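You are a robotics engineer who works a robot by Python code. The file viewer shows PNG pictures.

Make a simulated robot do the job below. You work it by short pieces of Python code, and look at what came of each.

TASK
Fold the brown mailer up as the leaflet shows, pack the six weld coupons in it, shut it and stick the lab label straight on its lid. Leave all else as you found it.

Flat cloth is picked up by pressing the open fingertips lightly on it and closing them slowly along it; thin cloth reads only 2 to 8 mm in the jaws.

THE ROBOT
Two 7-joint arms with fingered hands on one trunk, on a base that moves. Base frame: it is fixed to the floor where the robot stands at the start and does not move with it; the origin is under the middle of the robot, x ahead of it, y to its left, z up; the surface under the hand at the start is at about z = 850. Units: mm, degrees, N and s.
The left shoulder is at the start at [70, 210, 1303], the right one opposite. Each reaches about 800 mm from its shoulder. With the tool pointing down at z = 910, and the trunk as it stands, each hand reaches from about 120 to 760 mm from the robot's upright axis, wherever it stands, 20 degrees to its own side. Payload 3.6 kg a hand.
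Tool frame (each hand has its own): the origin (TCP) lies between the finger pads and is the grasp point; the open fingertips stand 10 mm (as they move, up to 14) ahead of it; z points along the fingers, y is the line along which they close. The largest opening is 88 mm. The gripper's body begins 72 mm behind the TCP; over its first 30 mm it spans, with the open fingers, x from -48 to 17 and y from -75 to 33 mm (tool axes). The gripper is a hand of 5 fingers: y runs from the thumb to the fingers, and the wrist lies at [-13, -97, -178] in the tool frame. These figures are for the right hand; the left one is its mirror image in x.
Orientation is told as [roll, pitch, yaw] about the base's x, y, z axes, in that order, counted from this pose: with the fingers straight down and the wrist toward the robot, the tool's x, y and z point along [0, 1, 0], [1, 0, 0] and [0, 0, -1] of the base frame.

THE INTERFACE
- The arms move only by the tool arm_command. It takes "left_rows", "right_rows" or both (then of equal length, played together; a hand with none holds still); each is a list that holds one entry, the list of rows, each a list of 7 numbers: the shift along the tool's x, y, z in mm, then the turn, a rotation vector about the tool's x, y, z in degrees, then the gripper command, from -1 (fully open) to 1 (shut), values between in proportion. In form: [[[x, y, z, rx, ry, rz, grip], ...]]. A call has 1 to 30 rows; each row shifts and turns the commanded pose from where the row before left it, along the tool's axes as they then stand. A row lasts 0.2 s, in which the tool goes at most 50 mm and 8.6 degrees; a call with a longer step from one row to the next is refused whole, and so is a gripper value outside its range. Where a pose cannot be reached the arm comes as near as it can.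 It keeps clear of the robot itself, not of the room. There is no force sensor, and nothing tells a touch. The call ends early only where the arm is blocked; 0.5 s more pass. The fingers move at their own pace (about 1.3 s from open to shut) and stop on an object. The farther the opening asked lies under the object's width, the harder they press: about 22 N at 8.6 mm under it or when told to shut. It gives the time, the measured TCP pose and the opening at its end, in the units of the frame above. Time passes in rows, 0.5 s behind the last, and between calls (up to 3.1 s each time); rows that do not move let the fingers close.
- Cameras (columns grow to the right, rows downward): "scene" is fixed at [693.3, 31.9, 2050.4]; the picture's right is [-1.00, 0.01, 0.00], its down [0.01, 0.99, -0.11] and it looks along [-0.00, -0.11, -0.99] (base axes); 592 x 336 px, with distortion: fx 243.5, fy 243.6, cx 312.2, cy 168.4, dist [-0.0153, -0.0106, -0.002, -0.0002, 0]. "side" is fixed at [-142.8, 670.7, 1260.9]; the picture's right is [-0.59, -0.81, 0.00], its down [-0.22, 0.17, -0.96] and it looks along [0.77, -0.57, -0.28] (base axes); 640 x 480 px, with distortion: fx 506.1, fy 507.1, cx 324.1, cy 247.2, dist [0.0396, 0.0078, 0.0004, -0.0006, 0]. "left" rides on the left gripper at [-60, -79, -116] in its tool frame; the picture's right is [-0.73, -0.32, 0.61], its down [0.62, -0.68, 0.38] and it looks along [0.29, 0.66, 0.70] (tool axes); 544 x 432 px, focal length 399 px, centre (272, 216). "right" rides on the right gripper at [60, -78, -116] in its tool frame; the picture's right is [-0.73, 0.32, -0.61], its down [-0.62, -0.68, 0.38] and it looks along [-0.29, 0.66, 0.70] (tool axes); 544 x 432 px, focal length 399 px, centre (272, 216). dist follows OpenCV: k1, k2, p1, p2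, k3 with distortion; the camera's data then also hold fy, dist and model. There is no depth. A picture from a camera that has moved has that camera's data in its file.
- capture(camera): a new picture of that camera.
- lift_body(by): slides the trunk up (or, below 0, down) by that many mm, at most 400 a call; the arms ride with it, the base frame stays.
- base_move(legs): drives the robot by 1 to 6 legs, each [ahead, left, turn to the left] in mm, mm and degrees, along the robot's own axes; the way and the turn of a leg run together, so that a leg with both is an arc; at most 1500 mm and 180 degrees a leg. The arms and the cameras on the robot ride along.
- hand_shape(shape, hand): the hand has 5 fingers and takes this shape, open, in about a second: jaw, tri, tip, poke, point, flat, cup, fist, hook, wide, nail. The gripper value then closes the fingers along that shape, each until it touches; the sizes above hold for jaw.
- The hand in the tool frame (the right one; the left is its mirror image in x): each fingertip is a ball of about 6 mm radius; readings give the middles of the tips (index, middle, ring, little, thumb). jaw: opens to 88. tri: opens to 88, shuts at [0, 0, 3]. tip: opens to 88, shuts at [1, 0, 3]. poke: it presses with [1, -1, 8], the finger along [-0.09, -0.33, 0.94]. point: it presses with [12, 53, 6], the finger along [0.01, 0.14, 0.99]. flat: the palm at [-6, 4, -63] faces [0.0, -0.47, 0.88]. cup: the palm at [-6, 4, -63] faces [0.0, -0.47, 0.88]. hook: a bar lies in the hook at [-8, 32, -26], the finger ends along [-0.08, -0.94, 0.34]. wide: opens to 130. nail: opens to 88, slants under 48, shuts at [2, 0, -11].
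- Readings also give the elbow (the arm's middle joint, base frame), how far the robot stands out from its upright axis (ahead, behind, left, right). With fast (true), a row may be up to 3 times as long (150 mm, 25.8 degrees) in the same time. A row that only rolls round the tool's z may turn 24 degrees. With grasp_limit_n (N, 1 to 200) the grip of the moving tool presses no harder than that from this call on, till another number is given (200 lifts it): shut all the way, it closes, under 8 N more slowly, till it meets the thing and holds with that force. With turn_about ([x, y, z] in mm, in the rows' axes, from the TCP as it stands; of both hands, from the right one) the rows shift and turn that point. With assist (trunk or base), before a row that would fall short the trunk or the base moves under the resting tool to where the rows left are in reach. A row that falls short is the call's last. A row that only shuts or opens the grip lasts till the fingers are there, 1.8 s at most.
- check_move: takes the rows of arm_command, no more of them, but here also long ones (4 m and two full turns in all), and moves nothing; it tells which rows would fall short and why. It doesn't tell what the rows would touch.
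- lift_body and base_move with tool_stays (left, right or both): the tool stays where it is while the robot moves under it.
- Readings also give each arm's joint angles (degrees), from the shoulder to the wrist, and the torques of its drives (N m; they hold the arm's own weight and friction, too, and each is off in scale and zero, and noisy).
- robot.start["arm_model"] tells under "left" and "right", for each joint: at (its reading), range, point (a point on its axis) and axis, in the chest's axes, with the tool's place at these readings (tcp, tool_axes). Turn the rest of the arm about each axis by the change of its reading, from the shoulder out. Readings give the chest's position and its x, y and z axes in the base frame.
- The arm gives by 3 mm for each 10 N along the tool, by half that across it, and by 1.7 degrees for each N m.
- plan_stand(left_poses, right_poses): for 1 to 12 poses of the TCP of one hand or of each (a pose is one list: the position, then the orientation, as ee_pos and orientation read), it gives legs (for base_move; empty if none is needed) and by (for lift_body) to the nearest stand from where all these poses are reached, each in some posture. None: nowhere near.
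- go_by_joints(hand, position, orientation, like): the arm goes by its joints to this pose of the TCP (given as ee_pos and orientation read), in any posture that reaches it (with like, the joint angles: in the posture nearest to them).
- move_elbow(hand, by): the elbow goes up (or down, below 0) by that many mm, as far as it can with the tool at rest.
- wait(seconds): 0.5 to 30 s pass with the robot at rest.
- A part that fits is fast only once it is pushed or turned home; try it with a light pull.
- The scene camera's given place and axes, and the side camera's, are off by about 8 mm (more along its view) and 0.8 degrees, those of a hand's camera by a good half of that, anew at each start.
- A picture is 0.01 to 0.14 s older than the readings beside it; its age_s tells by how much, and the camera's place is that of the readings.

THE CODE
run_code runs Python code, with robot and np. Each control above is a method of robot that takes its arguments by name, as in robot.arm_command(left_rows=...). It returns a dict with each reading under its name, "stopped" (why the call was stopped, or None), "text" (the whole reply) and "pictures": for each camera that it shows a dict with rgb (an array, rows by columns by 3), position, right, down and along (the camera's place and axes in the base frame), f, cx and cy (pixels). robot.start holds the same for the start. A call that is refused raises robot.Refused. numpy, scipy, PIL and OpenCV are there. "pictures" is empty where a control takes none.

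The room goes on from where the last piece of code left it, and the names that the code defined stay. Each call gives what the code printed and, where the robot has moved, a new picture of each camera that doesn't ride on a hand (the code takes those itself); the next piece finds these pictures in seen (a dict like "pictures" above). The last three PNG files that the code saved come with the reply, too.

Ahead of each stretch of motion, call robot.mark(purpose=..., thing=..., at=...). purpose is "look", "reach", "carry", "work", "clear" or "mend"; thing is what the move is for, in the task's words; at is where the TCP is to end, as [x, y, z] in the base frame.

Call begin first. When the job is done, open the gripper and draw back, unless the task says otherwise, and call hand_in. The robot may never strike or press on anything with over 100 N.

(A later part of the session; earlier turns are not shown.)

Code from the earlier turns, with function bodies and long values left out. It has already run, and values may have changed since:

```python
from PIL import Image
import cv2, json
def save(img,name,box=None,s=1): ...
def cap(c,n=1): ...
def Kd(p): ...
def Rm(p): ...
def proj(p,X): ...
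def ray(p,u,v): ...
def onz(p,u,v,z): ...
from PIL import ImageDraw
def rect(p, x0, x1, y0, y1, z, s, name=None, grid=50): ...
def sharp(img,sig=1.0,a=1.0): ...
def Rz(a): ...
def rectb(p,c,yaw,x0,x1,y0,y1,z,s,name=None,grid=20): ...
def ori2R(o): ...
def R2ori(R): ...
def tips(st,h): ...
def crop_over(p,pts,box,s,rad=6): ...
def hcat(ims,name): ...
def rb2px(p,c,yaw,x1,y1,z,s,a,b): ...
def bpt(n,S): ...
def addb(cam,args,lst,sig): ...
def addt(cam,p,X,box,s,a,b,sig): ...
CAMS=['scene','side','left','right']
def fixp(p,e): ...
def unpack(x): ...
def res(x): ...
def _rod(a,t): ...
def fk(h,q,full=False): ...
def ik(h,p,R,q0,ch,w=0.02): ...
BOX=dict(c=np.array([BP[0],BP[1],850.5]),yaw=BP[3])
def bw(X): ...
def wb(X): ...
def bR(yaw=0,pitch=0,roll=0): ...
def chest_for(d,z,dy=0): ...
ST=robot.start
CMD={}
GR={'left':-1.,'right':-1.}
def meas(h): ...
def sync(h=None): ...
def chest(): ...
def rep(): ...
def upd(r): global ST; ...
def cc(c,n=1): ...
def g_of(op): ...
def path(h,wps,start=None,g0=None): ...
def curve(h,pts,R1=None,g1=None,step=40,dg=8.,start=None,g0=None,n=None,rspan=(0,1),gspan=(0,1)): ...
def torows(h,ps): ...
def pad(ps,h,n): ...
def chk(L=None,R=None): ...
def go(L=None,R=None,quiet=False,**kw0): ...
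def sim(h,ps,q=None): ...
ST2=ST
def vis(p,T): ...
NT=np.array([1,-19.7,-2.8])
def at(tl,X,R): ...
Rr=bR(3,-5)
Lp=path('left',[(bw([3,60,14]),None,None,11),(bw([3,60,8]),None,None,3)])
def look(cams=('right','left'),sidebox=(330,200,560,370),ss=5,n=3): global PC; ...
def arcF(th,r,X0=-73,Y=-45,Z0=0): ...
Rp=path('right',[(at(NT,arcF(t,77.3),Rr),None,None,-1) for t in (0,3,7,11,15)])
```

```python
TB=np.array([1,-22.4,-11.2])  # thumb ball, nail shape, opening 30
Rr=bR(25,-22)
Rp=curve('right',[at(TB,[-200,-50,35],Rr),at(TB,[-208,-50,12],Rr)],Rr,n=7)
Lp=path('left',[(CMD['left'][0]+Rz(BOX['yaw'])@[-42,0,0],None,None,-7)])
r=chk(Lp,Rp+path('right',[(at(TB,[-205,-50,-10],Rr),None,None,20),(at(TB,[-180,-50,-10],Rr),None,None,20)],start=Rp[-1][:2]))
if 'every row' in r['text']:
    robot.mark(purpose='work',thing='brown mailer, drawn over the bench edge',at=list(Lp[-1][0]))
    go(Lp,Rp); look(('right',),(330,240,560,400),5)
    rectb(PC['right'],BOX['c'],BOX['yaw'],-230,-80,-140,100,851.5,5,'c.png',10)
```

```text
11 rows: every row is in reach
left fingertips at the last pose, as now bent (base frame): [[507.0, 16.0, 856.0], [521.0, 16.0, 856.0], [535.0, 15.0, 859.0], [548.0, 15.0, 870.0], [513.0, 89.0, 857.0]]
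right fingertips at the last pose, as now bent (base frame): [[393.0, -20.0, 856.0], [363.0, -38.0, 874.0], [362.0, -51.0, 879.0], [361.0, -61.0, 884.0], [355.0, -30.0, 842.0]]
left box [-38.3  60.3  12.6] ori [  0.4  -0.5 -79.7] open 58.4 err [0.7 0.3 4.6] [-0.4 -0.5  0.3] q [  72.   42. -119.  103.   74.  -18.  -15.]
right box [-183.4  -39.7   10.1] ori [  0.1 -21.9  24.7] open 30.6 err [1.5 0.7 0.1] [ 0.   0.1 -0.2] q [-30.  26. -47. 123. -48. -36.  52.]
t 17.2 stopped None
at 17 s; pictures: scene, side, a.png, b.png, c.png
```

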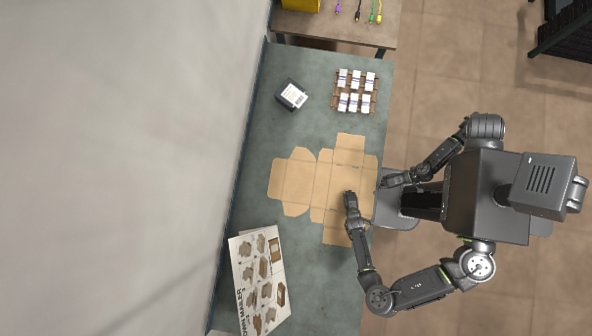

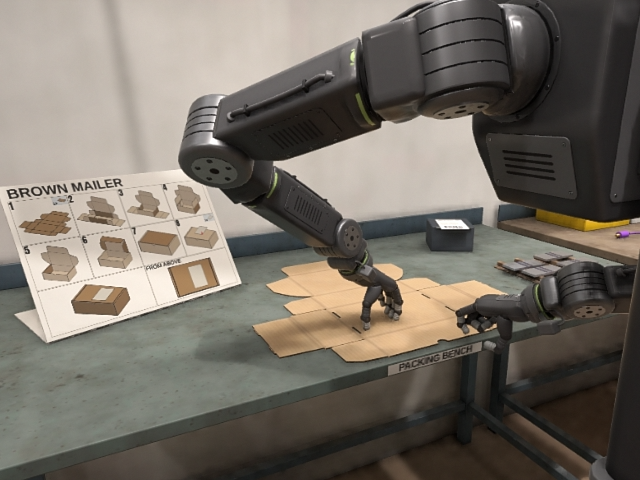

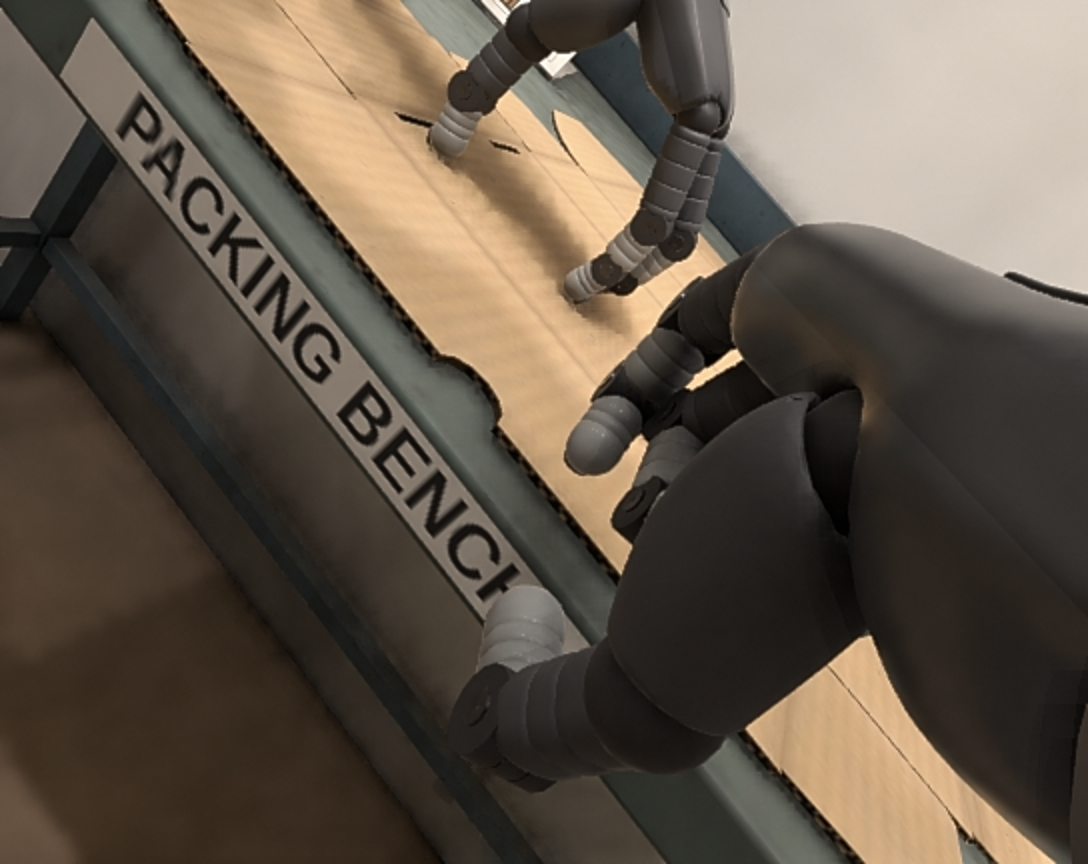

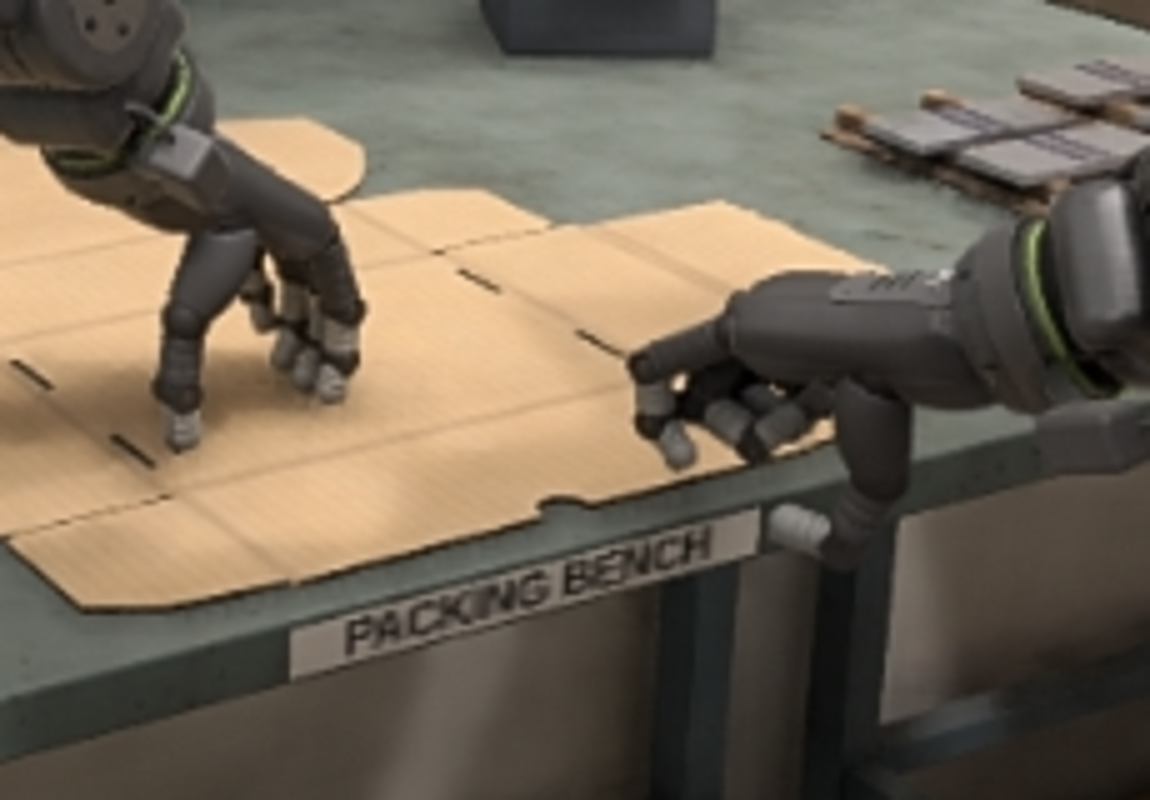

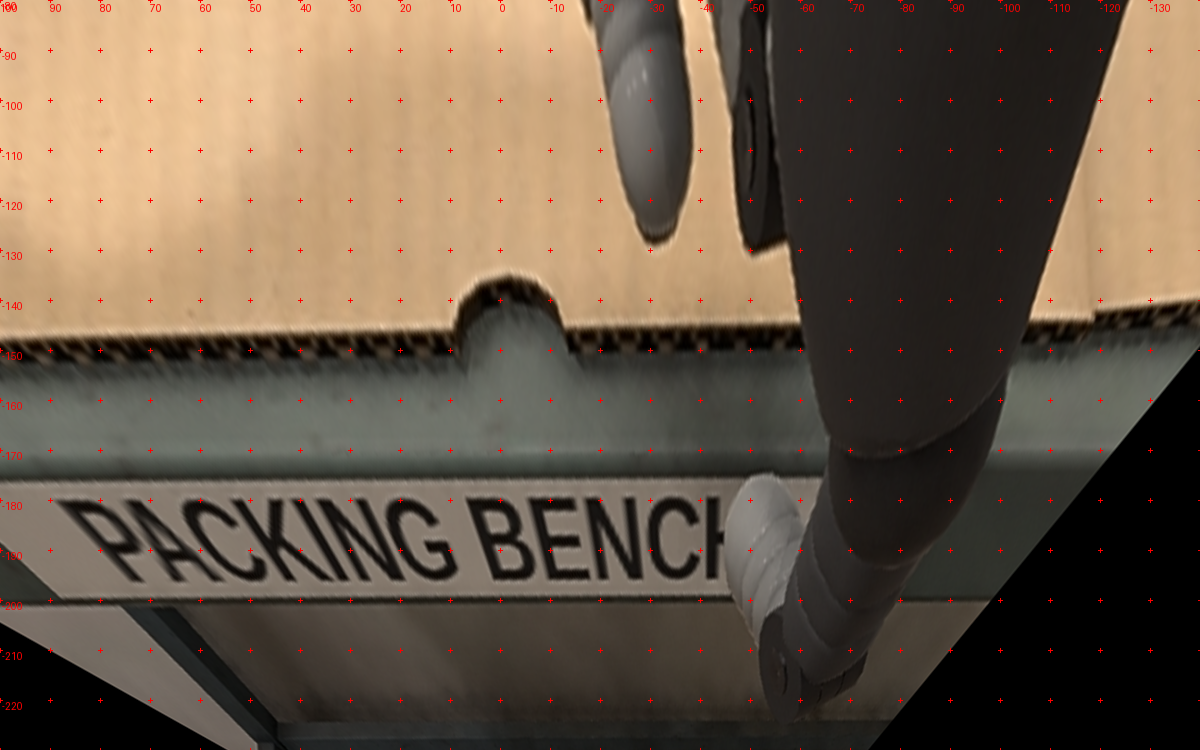

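```python
print(ST['left_fingertips'],ST['right_fingertips'],ST['left_joint torques'],ST2['left_joint torques'],ST['chest position'])
p=cc('right',10); P3=p
def vrect(p,A,B,z0,z1,s,name=None):
    A=np.array(A,float);B=np.array(B,float);L=np.linalg.norm(B-A); us=np.arange(int(L*s))/s/L; zs=z1-np.arange(int((z1-z0)*s))/s
    U,Z=np.meshgrid(us,zs); W=A+(B-A)*U[...,None]; W[...,2]=Z
    W=W@Rz(BOX['yaw']).T+BOX['c']; uv=proj(p,W).astype(np.float32)
    im=Image.fromarray(cv2.remap(p['rgb'],uv[...,0],uv[...,1],cv2.INTER_CUBIC)); d=ImageDraw.Draw(im)
    for z in range(int(np.ceil(z0/5))*5,int(z1)+1,5):
        d.text((2,(z1-z)*s-10),str(z),fill=(255,0,0))
        for x in range(0,im.width,100): d.line([x,(z1-z)*s,x+12,(z1-z)*s],fill=(255,0,0))
    if name: im.save(name)
    return im
vrect(p,[-150.5,70,0],[-149,-50,0],-12,14,12,'a.png')
crop_over(p,[],(60,0,320,300),4.5).save('b.png')
print(wb(p['position']))
```

```text
[[-5.6, 35.4, 2.6], [8.9, 36.7, 3.0], [23.0, 37.3, -0.5], [35.9, 37.1, -11.3], [-1.7, -36.6, 3.0]] [[1.1, 20.7, -11.3], [-8.4, -3.3, -40.8], [-21.1, -5.9, -45.2], [-29.6, -7.0, -51.5], [1.0, -21.1, -12.2]] [9.58, 2.02, 2.01, 0.79, 0.14, -0.58, 0.06] [13.95, 2.08, 5.37, 0.37, 0.15, 0.3, 0.16] [108.0, 45.6, 1302.9]
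[-318.6  -40.7   87.9]
at 17 s; pictures: a.png, b.png
```

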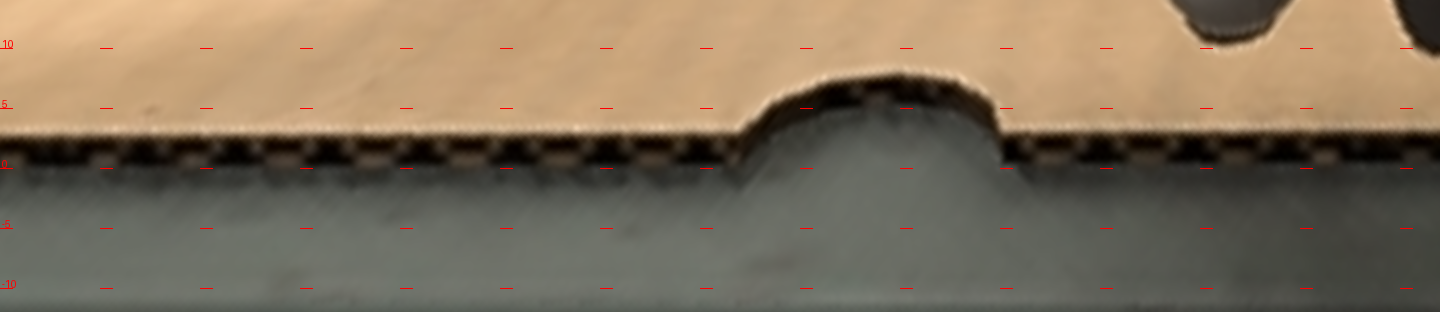

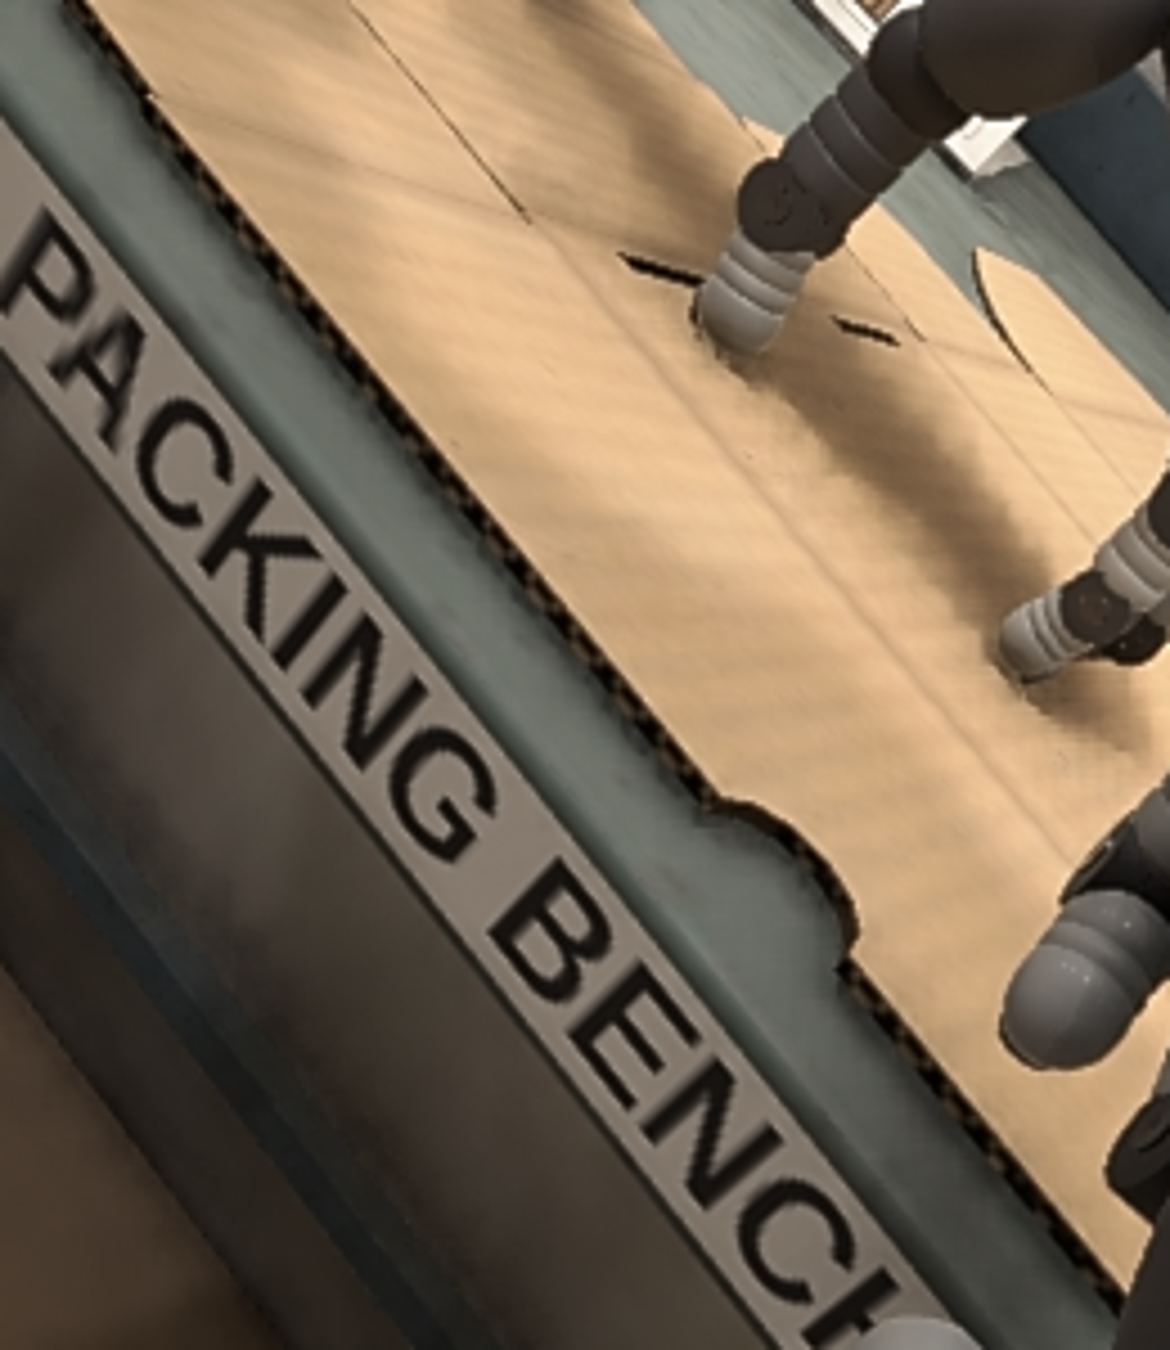

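```python
robot.mark(purpose='mend',thing='brown mailer, hold with the finger pads',at=list(bw([25,105,22])))
Lp=curve('left',[bw([-38,60,28]),bw([25,105,22])],bR(-80,0),step=30)
go(Lp,None)
upd(robot.hand_shape(shape='flat',hand='left')); GR['left']=-1.; rep(); print(ST['left_fingertips']); print(wb(tips(ST,'left')))
look(('left','right'),(300,220,530,390),5)
```

```text
left box [ 23.3 104.9  25.3] ori [ -0.1   0.  -80.1] open 59.0 err [-1.7 -0.1  3.3] [-0.   0.1 -0.1] q [  72.   44. -111.   92.  107.  -27.  -51.]
right box [-183.7  -39.5   10.5] ori [  0.2 -21.8  24.7] open 30.6 err [1.3 0.9 0.5] [ 0.1  0.3 -0.2] q [-30.  27. -47. 123. -48. -36.  52.]
t 18.5 stopped None
left box [ 23.6 104.8  25.3] ori [  0.2  -0.1 -80.1] open 80.6 err [-1.4 -0.2  3.3] [-0.1 -0.2 -0.1] q [  72.   44. -111.   92.  107.  -27.  -51.]
right box [-183.7  -39.5   10.4] ori [  0.2 -21.8  24.7] open 30.6 err [1.3 0.9 0.4] [ 0.1  0.3 -0.2] q [-30.  26. -47. 123. -48. -36.  52.]
t 19.4 stopped None
[[-9.0, 76.4, -15.2], [9.8, 84.2, -10.2], [27.2, 76.9, -14.9], [44.9, 58.8, -24.3], [-38.3, 45.6, -39.0]]
[[27.9 28.  40.6]
 [47.7 23.6 35.7]
 [63.6 33.8 40.4]
 [77.9 54.7 49.9]
 [-6.4 53.4 64.2]]
at 19 s; pictures: scene, side, a.png, b.png
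```

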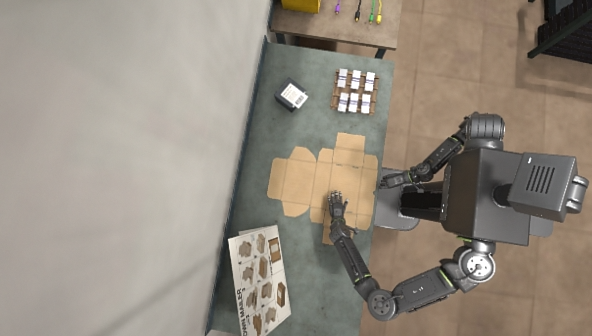

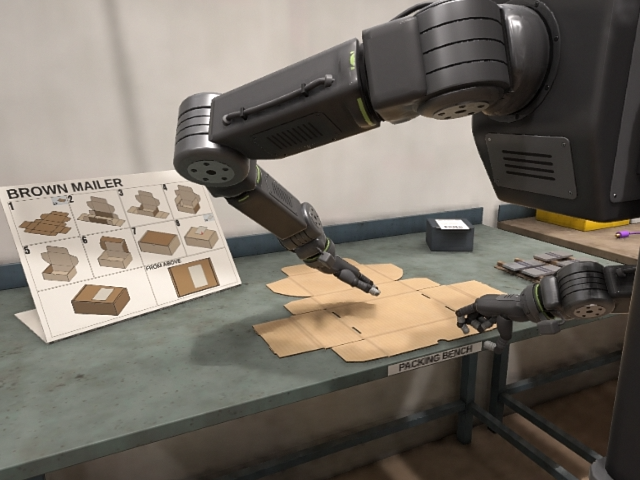

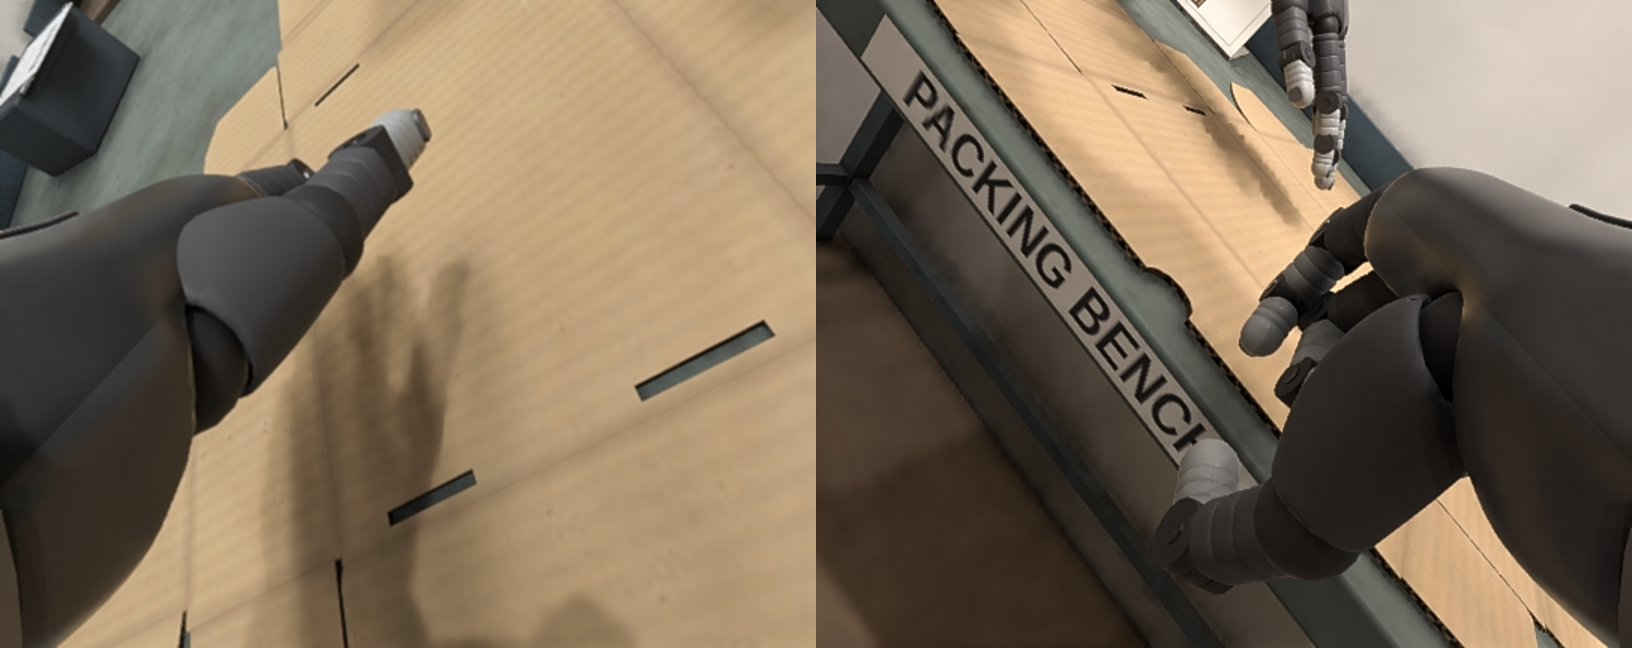

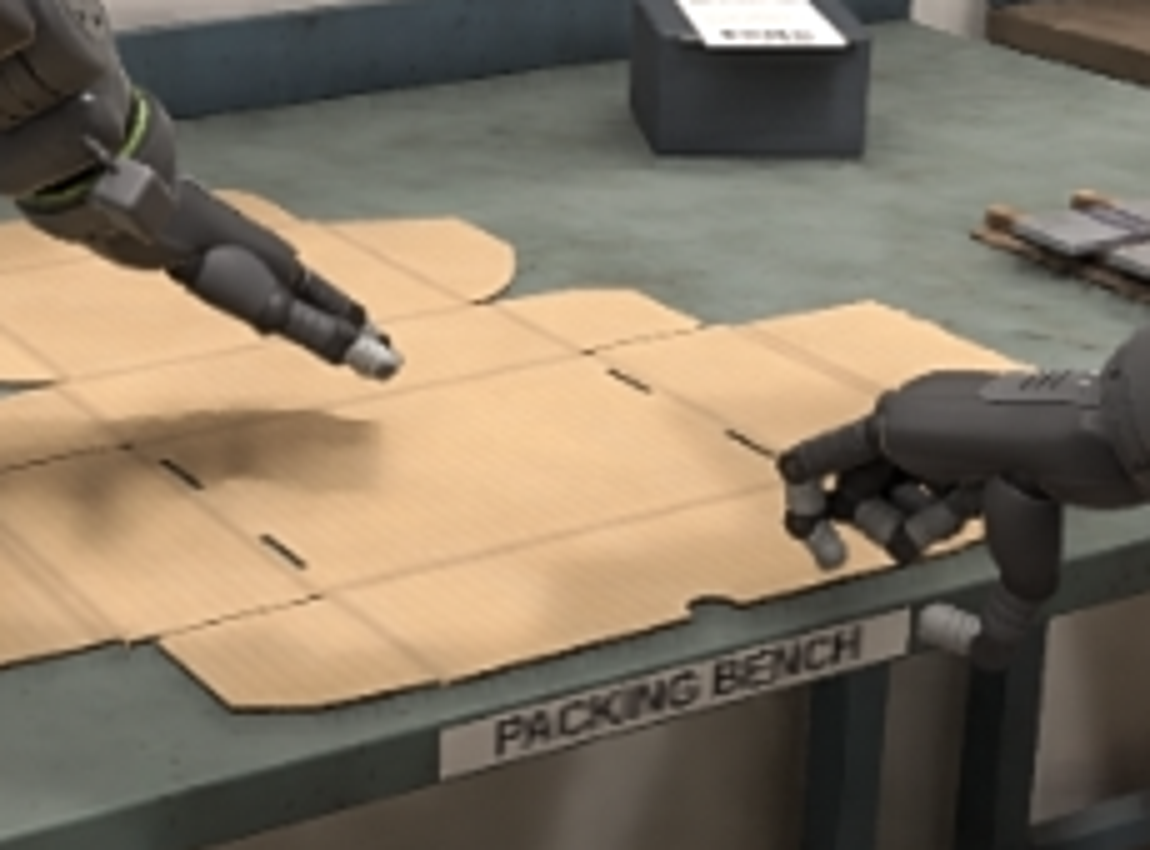

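```python
sync('left')
def bd(v): return Rz(BOX['yaw'])@np.array(v,float)
p0=CMD['left'][0]
robot.mark(purpose='work',thing='brown mailer, drawn over the bench edge',at=list(p0+bd([-37,0,-33])))
Lp=path('left',[(p0+bd([5,0,-22]),None,None,-2),(p0+bd([5,0,-33]),None,None,-3),(p0+bd([-37,0,-33]),None,None,-7)])
go(Lp,None); print(ST['left_fingertips']); print(wb(tips(ST,'left')),ST['left_joint torques'])
look(('left','right'),(300,220,530,390),5)
rectb(PC['side'],BOX['c'],BOX['yaw'],-230,160,-300,300,853,2.3,'c.png',20)
```

```text
left box [-14.2 104.2 -11. ] ori [  0.1  -0.3 -80. ] open 80.6 err [-0.8 -0.6 -3.3] [-0.2  0.1  0.1] q [  68.   44. -115.   94.  102.  -20.  -48.]
right box [-183.8  -39.4   10.4] ori [  0.2 -21.8  24.7] open 30.6 err [1.2 0.9 0.4] [ 0.1  0.3 -0.2] q [-30.  26. -47. 123. -48. -36.  52.]
t 23.1 stopped None
[[-10.0, 80.8, -21.5], [7.7, 89.4, -17.5], [27.4, 82.4, -20.1], [46.5, 61.5, -28.2], [-33.9, 48.5, -40.2]]
[[-10.   23.   10.9]
 [  8.9  17.6   7. ]
 [ 27.1  28.    9.6]
 [ 42.2  51.9  17.6]
 [-39.2  50.8  29.4]] [11.43, 3.05, 4.51, 0.07, 0.22, -0.01, 0.06]
at 23 s; pictures: scene, side, a.png, b.png, c.png
```

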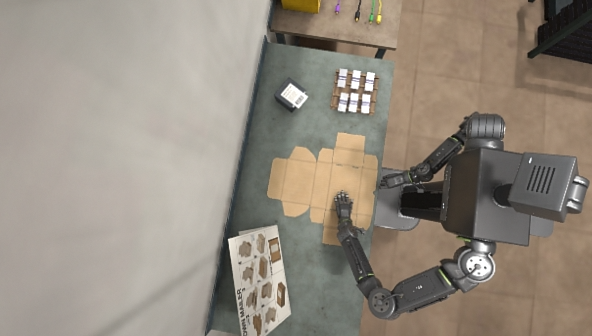

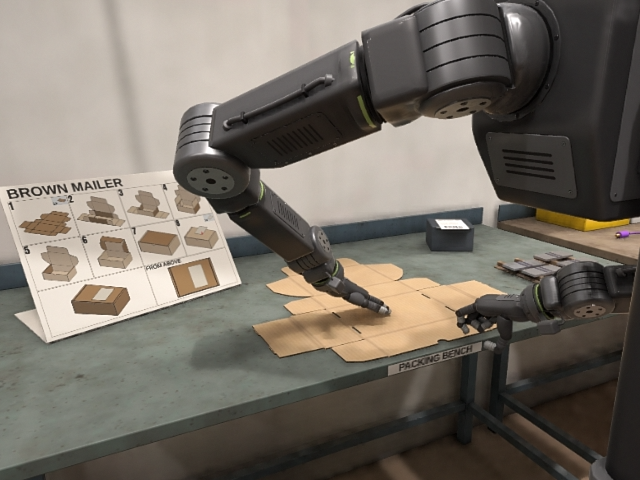

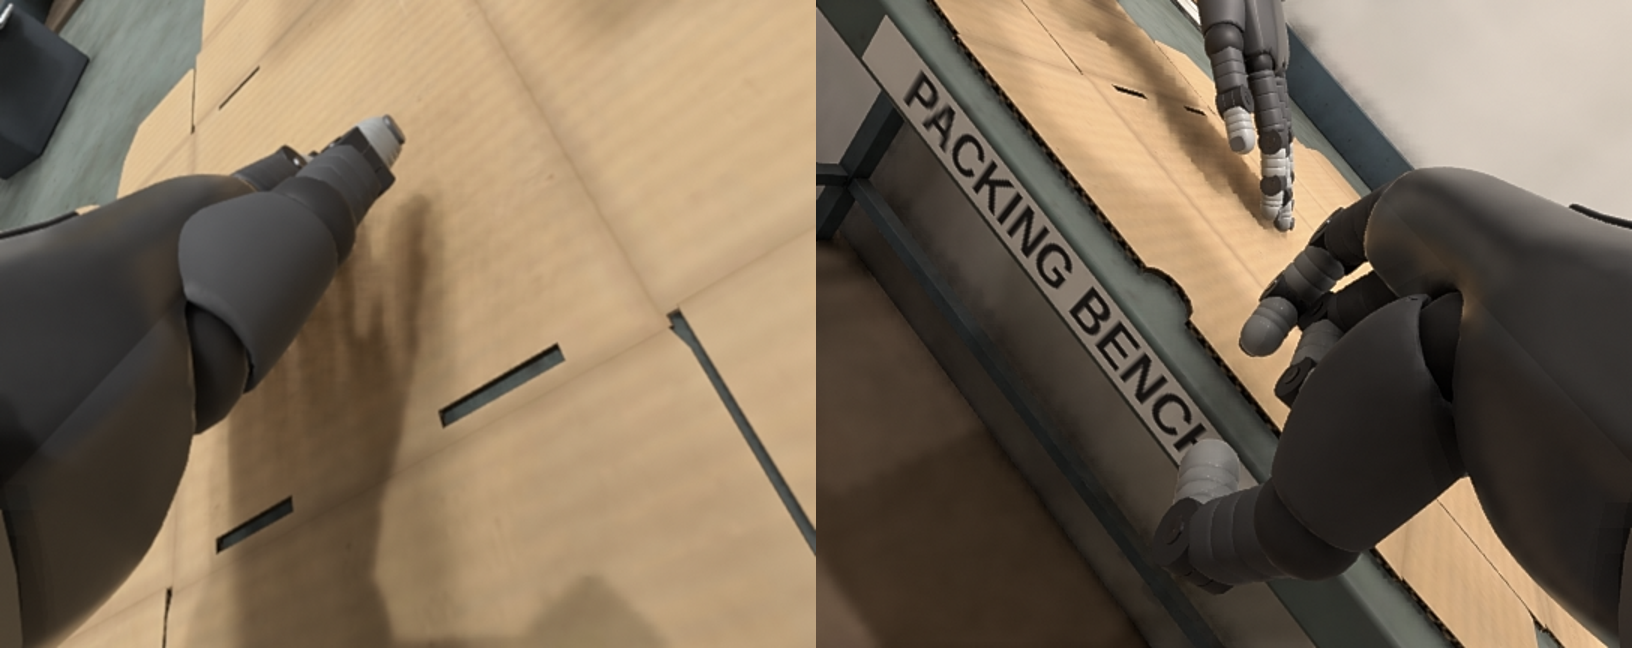

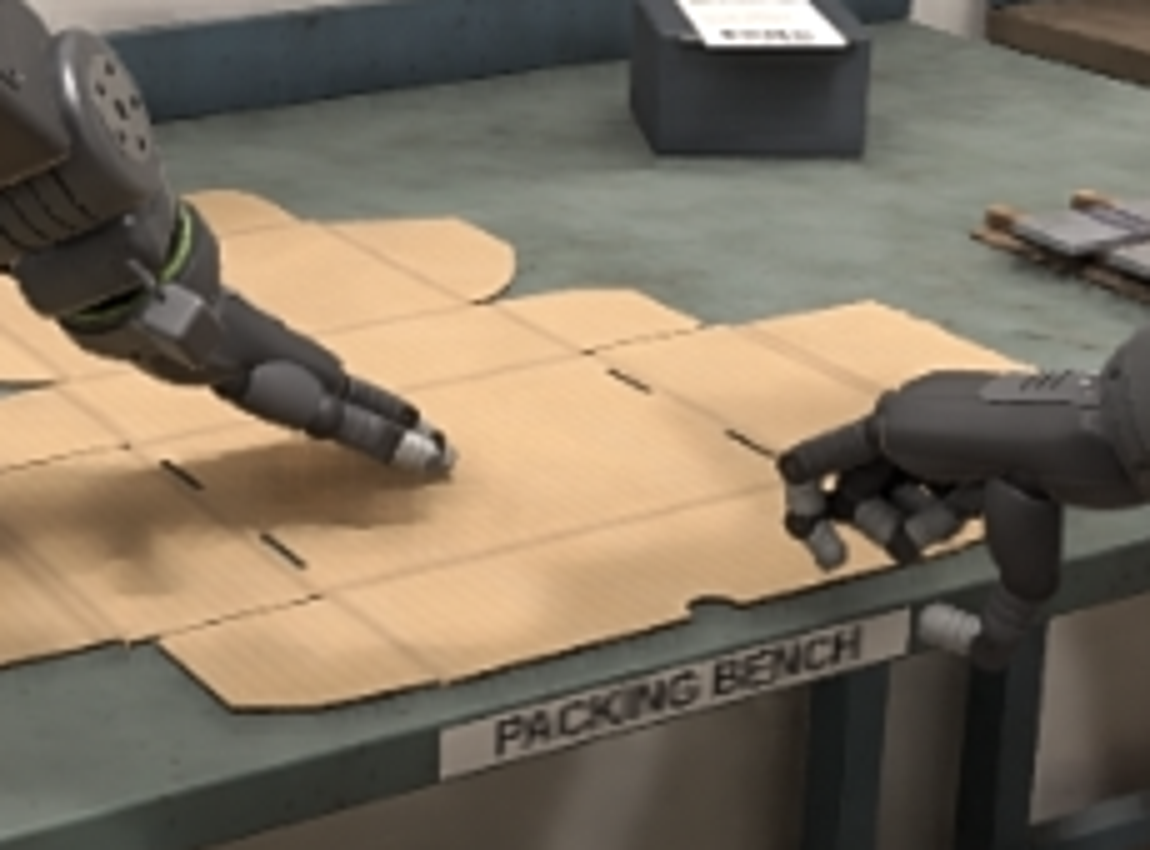

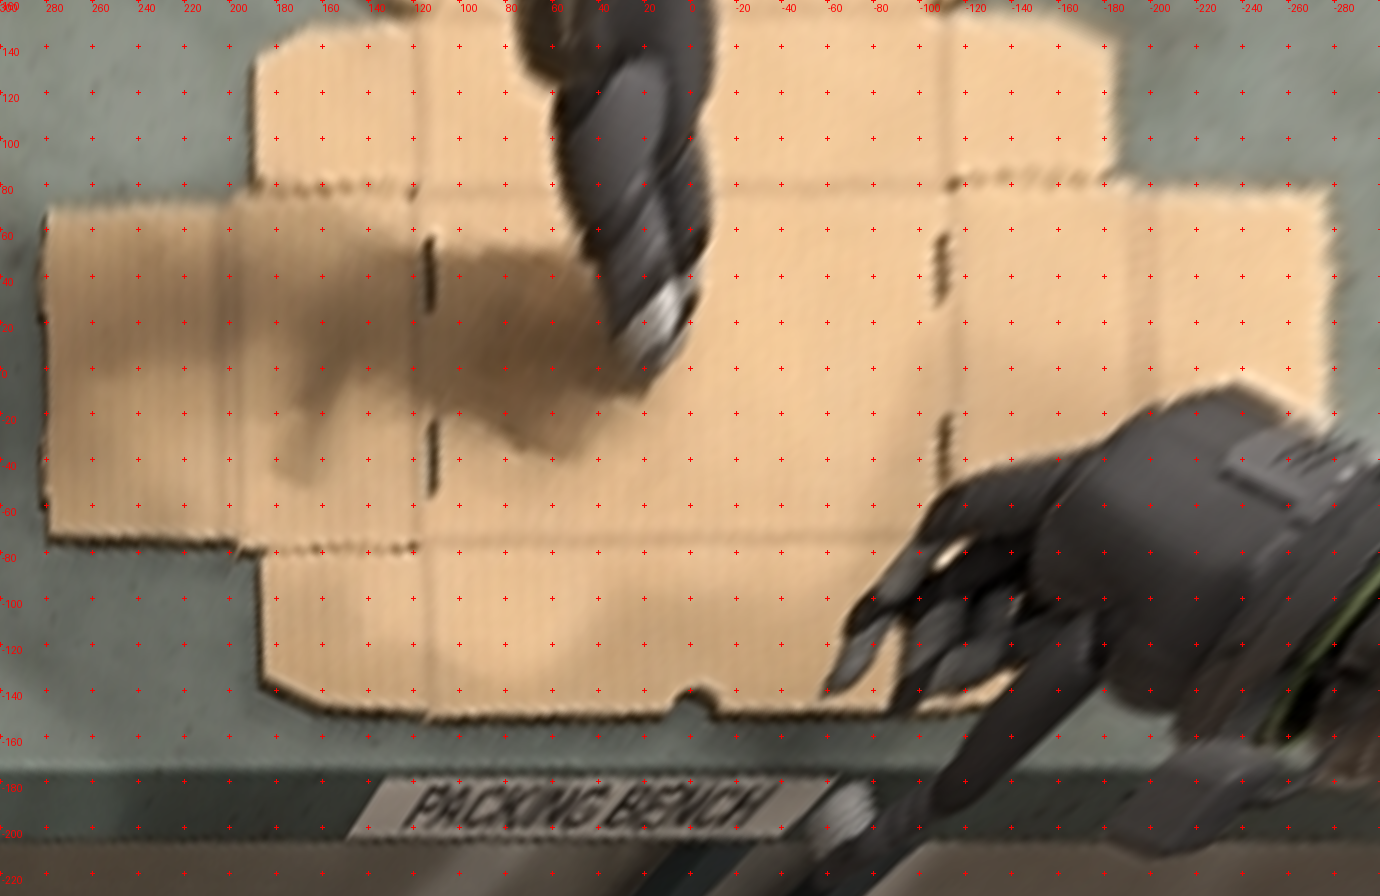

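```python
CMD['left']=(bw([-13,104.6,-11]),bR(-80,0))
p0=CMD['left'][0]
robot.mark(purpose='work',thing='brown mailer, drawn over the bench edge',at=list(p0+bd([-44,0,-7])))
go(path('left',[(p0+bd([0,0,-7]),None,None,-2)]),None); print(ST['left_fingertips']); print(wb(tips(ST,'left')),ST['left_joint torques'])
go(path('left',[(p0+bd([-44,0,-7]),None,None,-7)]),None); print(ST['left_fingertips']); print(wb(tips(ST,'left')),ST['left_joint torques'])
look(('left','right'),(300,220,530,390),5)
rectb(PC['side'],BOX['c'],BOX['yaw'],-230,160,-300,300,853,2.3,'c.png',20)
```

```text
left box [-13.3 105.5 -15.4] ori [  0.3  -1.  -80. ] open 80.6 err [-0.3  0.9  2.6] [-0.9 -0.5  0. ] q [  67.   44. -114.   93.  103.  -20.  -50.]
right box [-183.9  -39.3   10.3] ori [  0.2 -21.8  24.7] open 30.6 err [1.1 1.  0.3] [ 0.1  0.3 -0.2] q [-30.  26. -47. 123. -48. -36.  52.]
t 24.1 stopped None
[[-10.0, 80.8, -21.5], [8.6, 91.8, -18.8], [28.2, 82.8, -21.2], [45.9, 63.3, -30.8], [-33.9, 48.5, -40.2]]
[[ -9.3  24.6   7.5]
 [ 11.   16.9   5. ]
 [ 28.7  29.3   7.4]
 [ 42.6  51.7  16.7]
 [-38.6  52.5  25.5]] [9.42, 2.91, 2.87, 0.03, -0.01, -0.36, 0.06]
left box [-55.  104.3 -13.9] ori [  0.3  -1.3 -79.4] open 80.6 err [ 2.  -0.3  4.1] [-1.2 -0.5  0.6] q [  70.   47. -122.  103.   84.  -13.  -30.]
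right box [-183.6  -39.5   10.3] ori [  0.2 -21.8  24.6] open 30.6 err [1.4 0.9 0.3] [ 0.1  0.3 -0.3] q [-30.  27. -47. 124. -48. -36.  52.]
t 26.2 stopped None
[[-11.3, 80.4, -21.8], [9.0, 89.8, -16.6], [27.1, 82.4, -20.2], [46.6, 62.6, -30.5], [-33.9, 48.5, -40.2]]
[[-51.5  23.7   9.7]
 [-29.7  18.1   4.8]
 [-13.3  28.8   8.3]
 [  2.1  52.1  18.3]
 [-79.7  51.3  27.2]] [6.67, 2.73, 0.65, 0.82, -0.03, -1.3, -0.07]
at 26 s; pictures: scene, side, a.png, b.png, c.png
```

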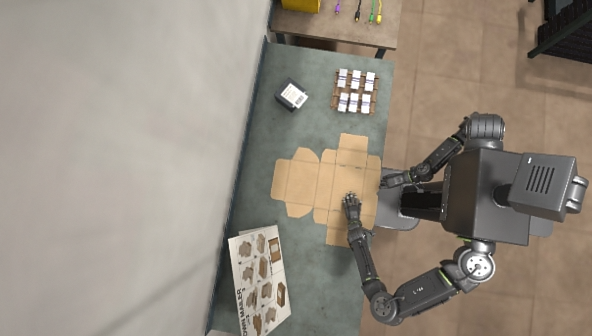

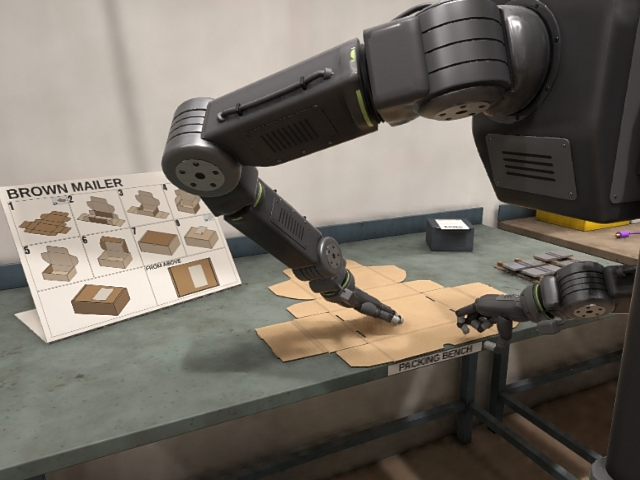

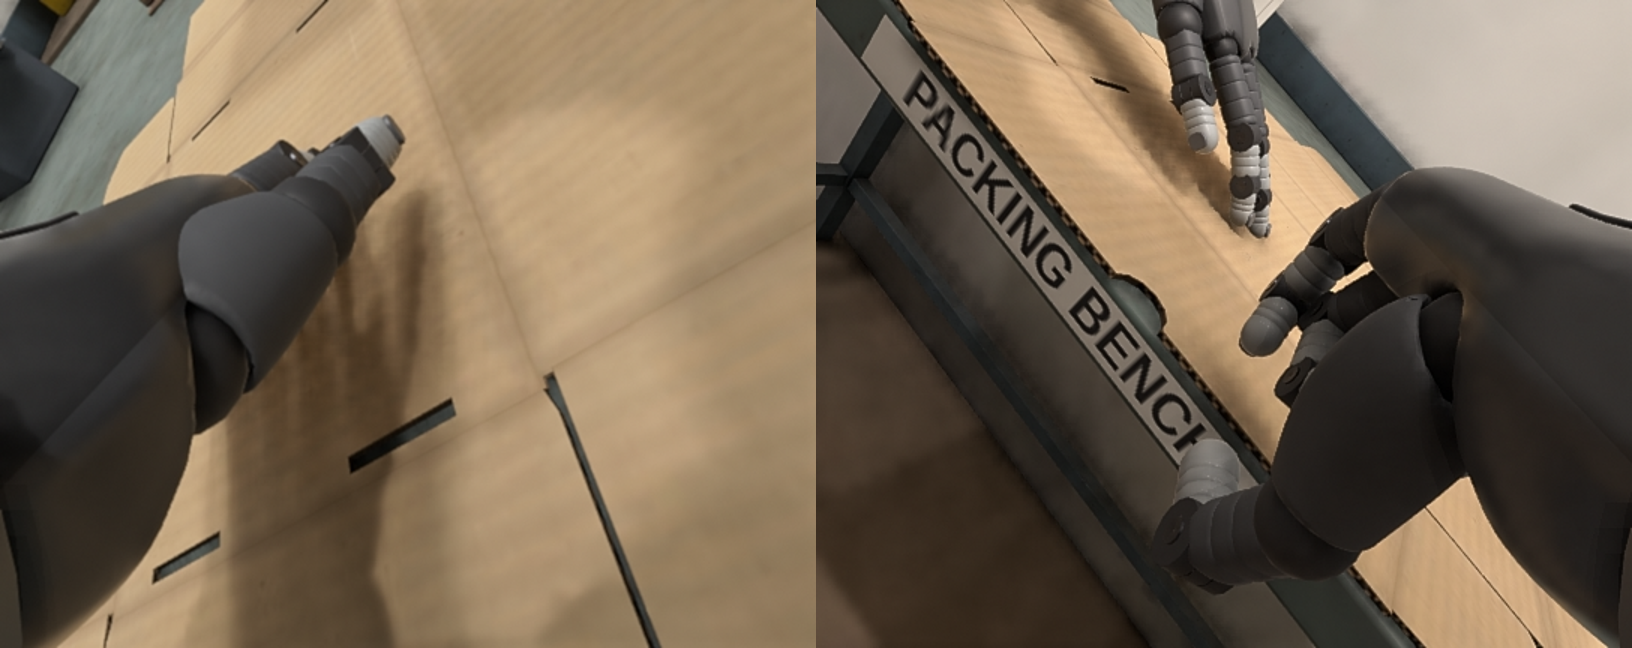

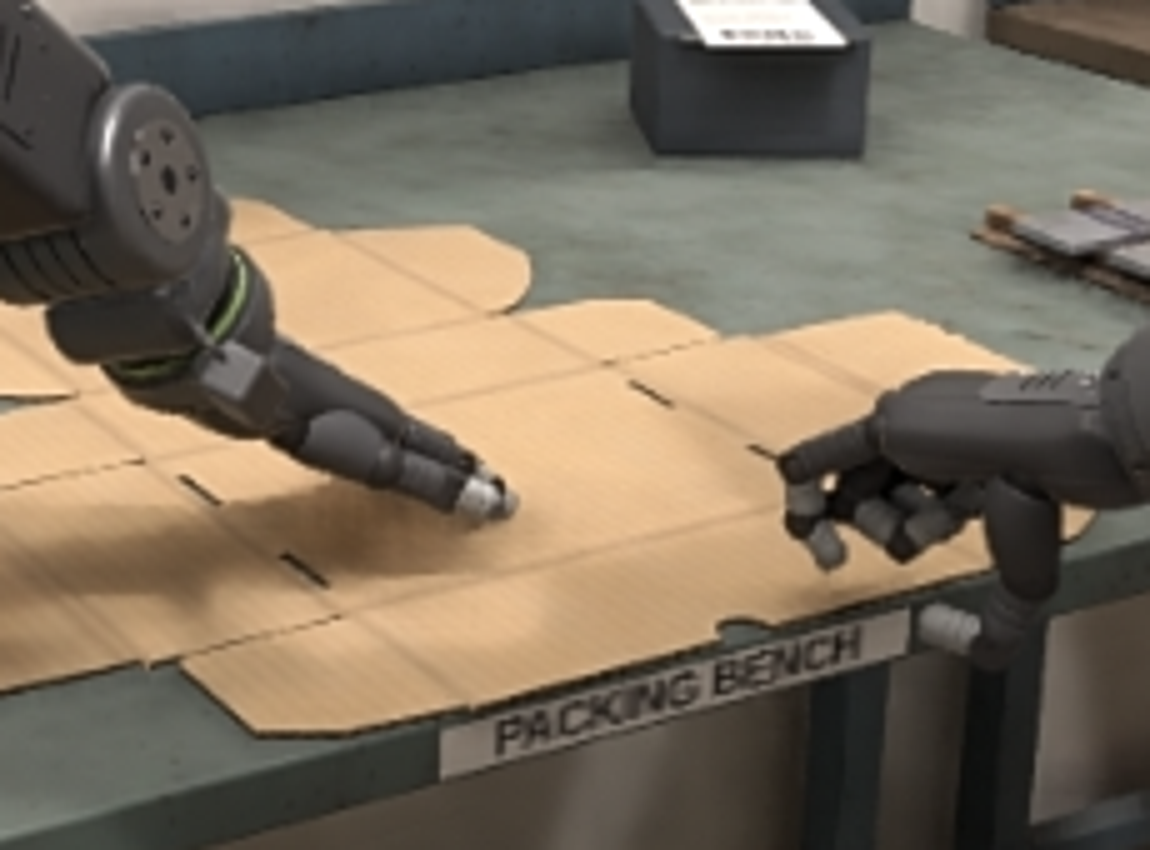

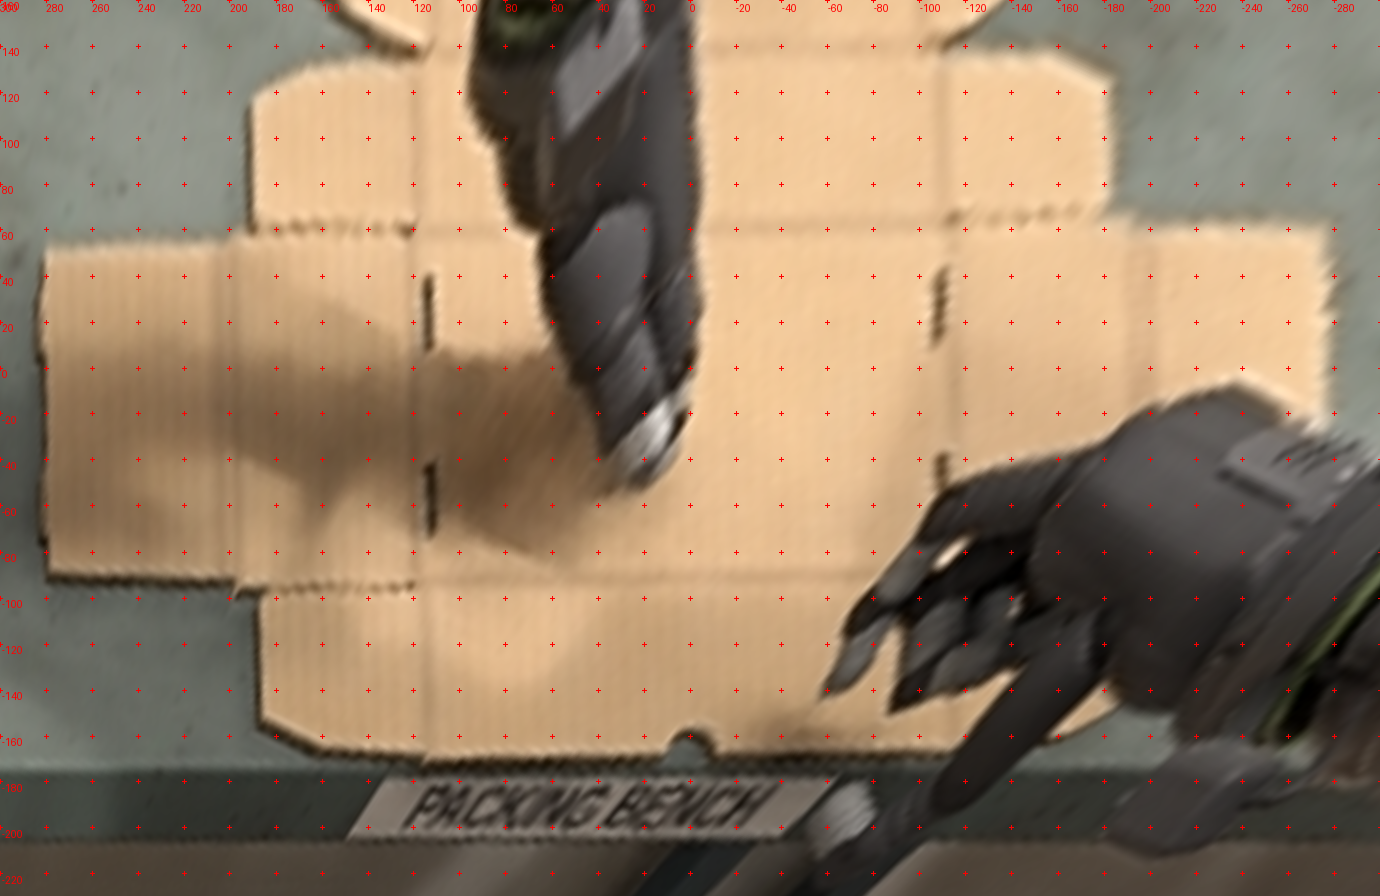

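```python
robot.mark(purpose='work',thing='brown mailer, drawn over the bench edge',at=list(bw([-20,104.6,-22])))
Lp=curve('left',[bw([-57,104.6,8]),bw([8,104.6,8]),bw([8,104.6,-14])],step=18)
Lp+=path('left',[(bw([8,104.6,-22]),None,None,-2),(bw([-20,104.6,-22]),None,None,-6)],start=Lp[-1][:2])
go(Lp,None); print(ST['left_fingertips']); print(wb(tips(ST,'left')),ST['left_joint torques'])
look(('left','right'),(300,220,530,390),5)
rectb(PC['side'],BOX['c'],BOX['yaw'],-230,160,-300,300,853,2.3,'c.png',20)
```

```text
left box [-15.5 103.  -16.8] ori [  0.5  -1.8 -79.4] open 0.3 err [ 4.5 -1.6  5.2] [-1.7 -0.8  0.6] q [  66.   45. -113.   94.  101.  -19.  -49.]
right box [-183.6  -39.7   10.3] ori [  0.2 -21.8  24.6] open 30.6 err [1.3 0.7 0.3] [ 0.1  0.3 -0.3] q [-30.  27. -47. 123. -48. -36.  52.]
t 29.4 stopped None
[[-11.2, 81.5, -21.1], [12.9, 90.5, -18.6], [26.0, 81.1, -19.4], [45.7, 65.2, -31.5], [-33.9, 48.5, -40.2]]
[[-11.8  21.5   6.8]
 [ 13.6  17.    4.7]
 [ 24.7  28.7   5.4]
 [ 41.   48.3  17.1]
 [-40.5  50.3  24.6]] [5.58, 3.52, -0.69, -0.09, -0.29, -1.87, -0.14]
at 29 s; pictures: scene, side, a.png, b.png, c.png
```

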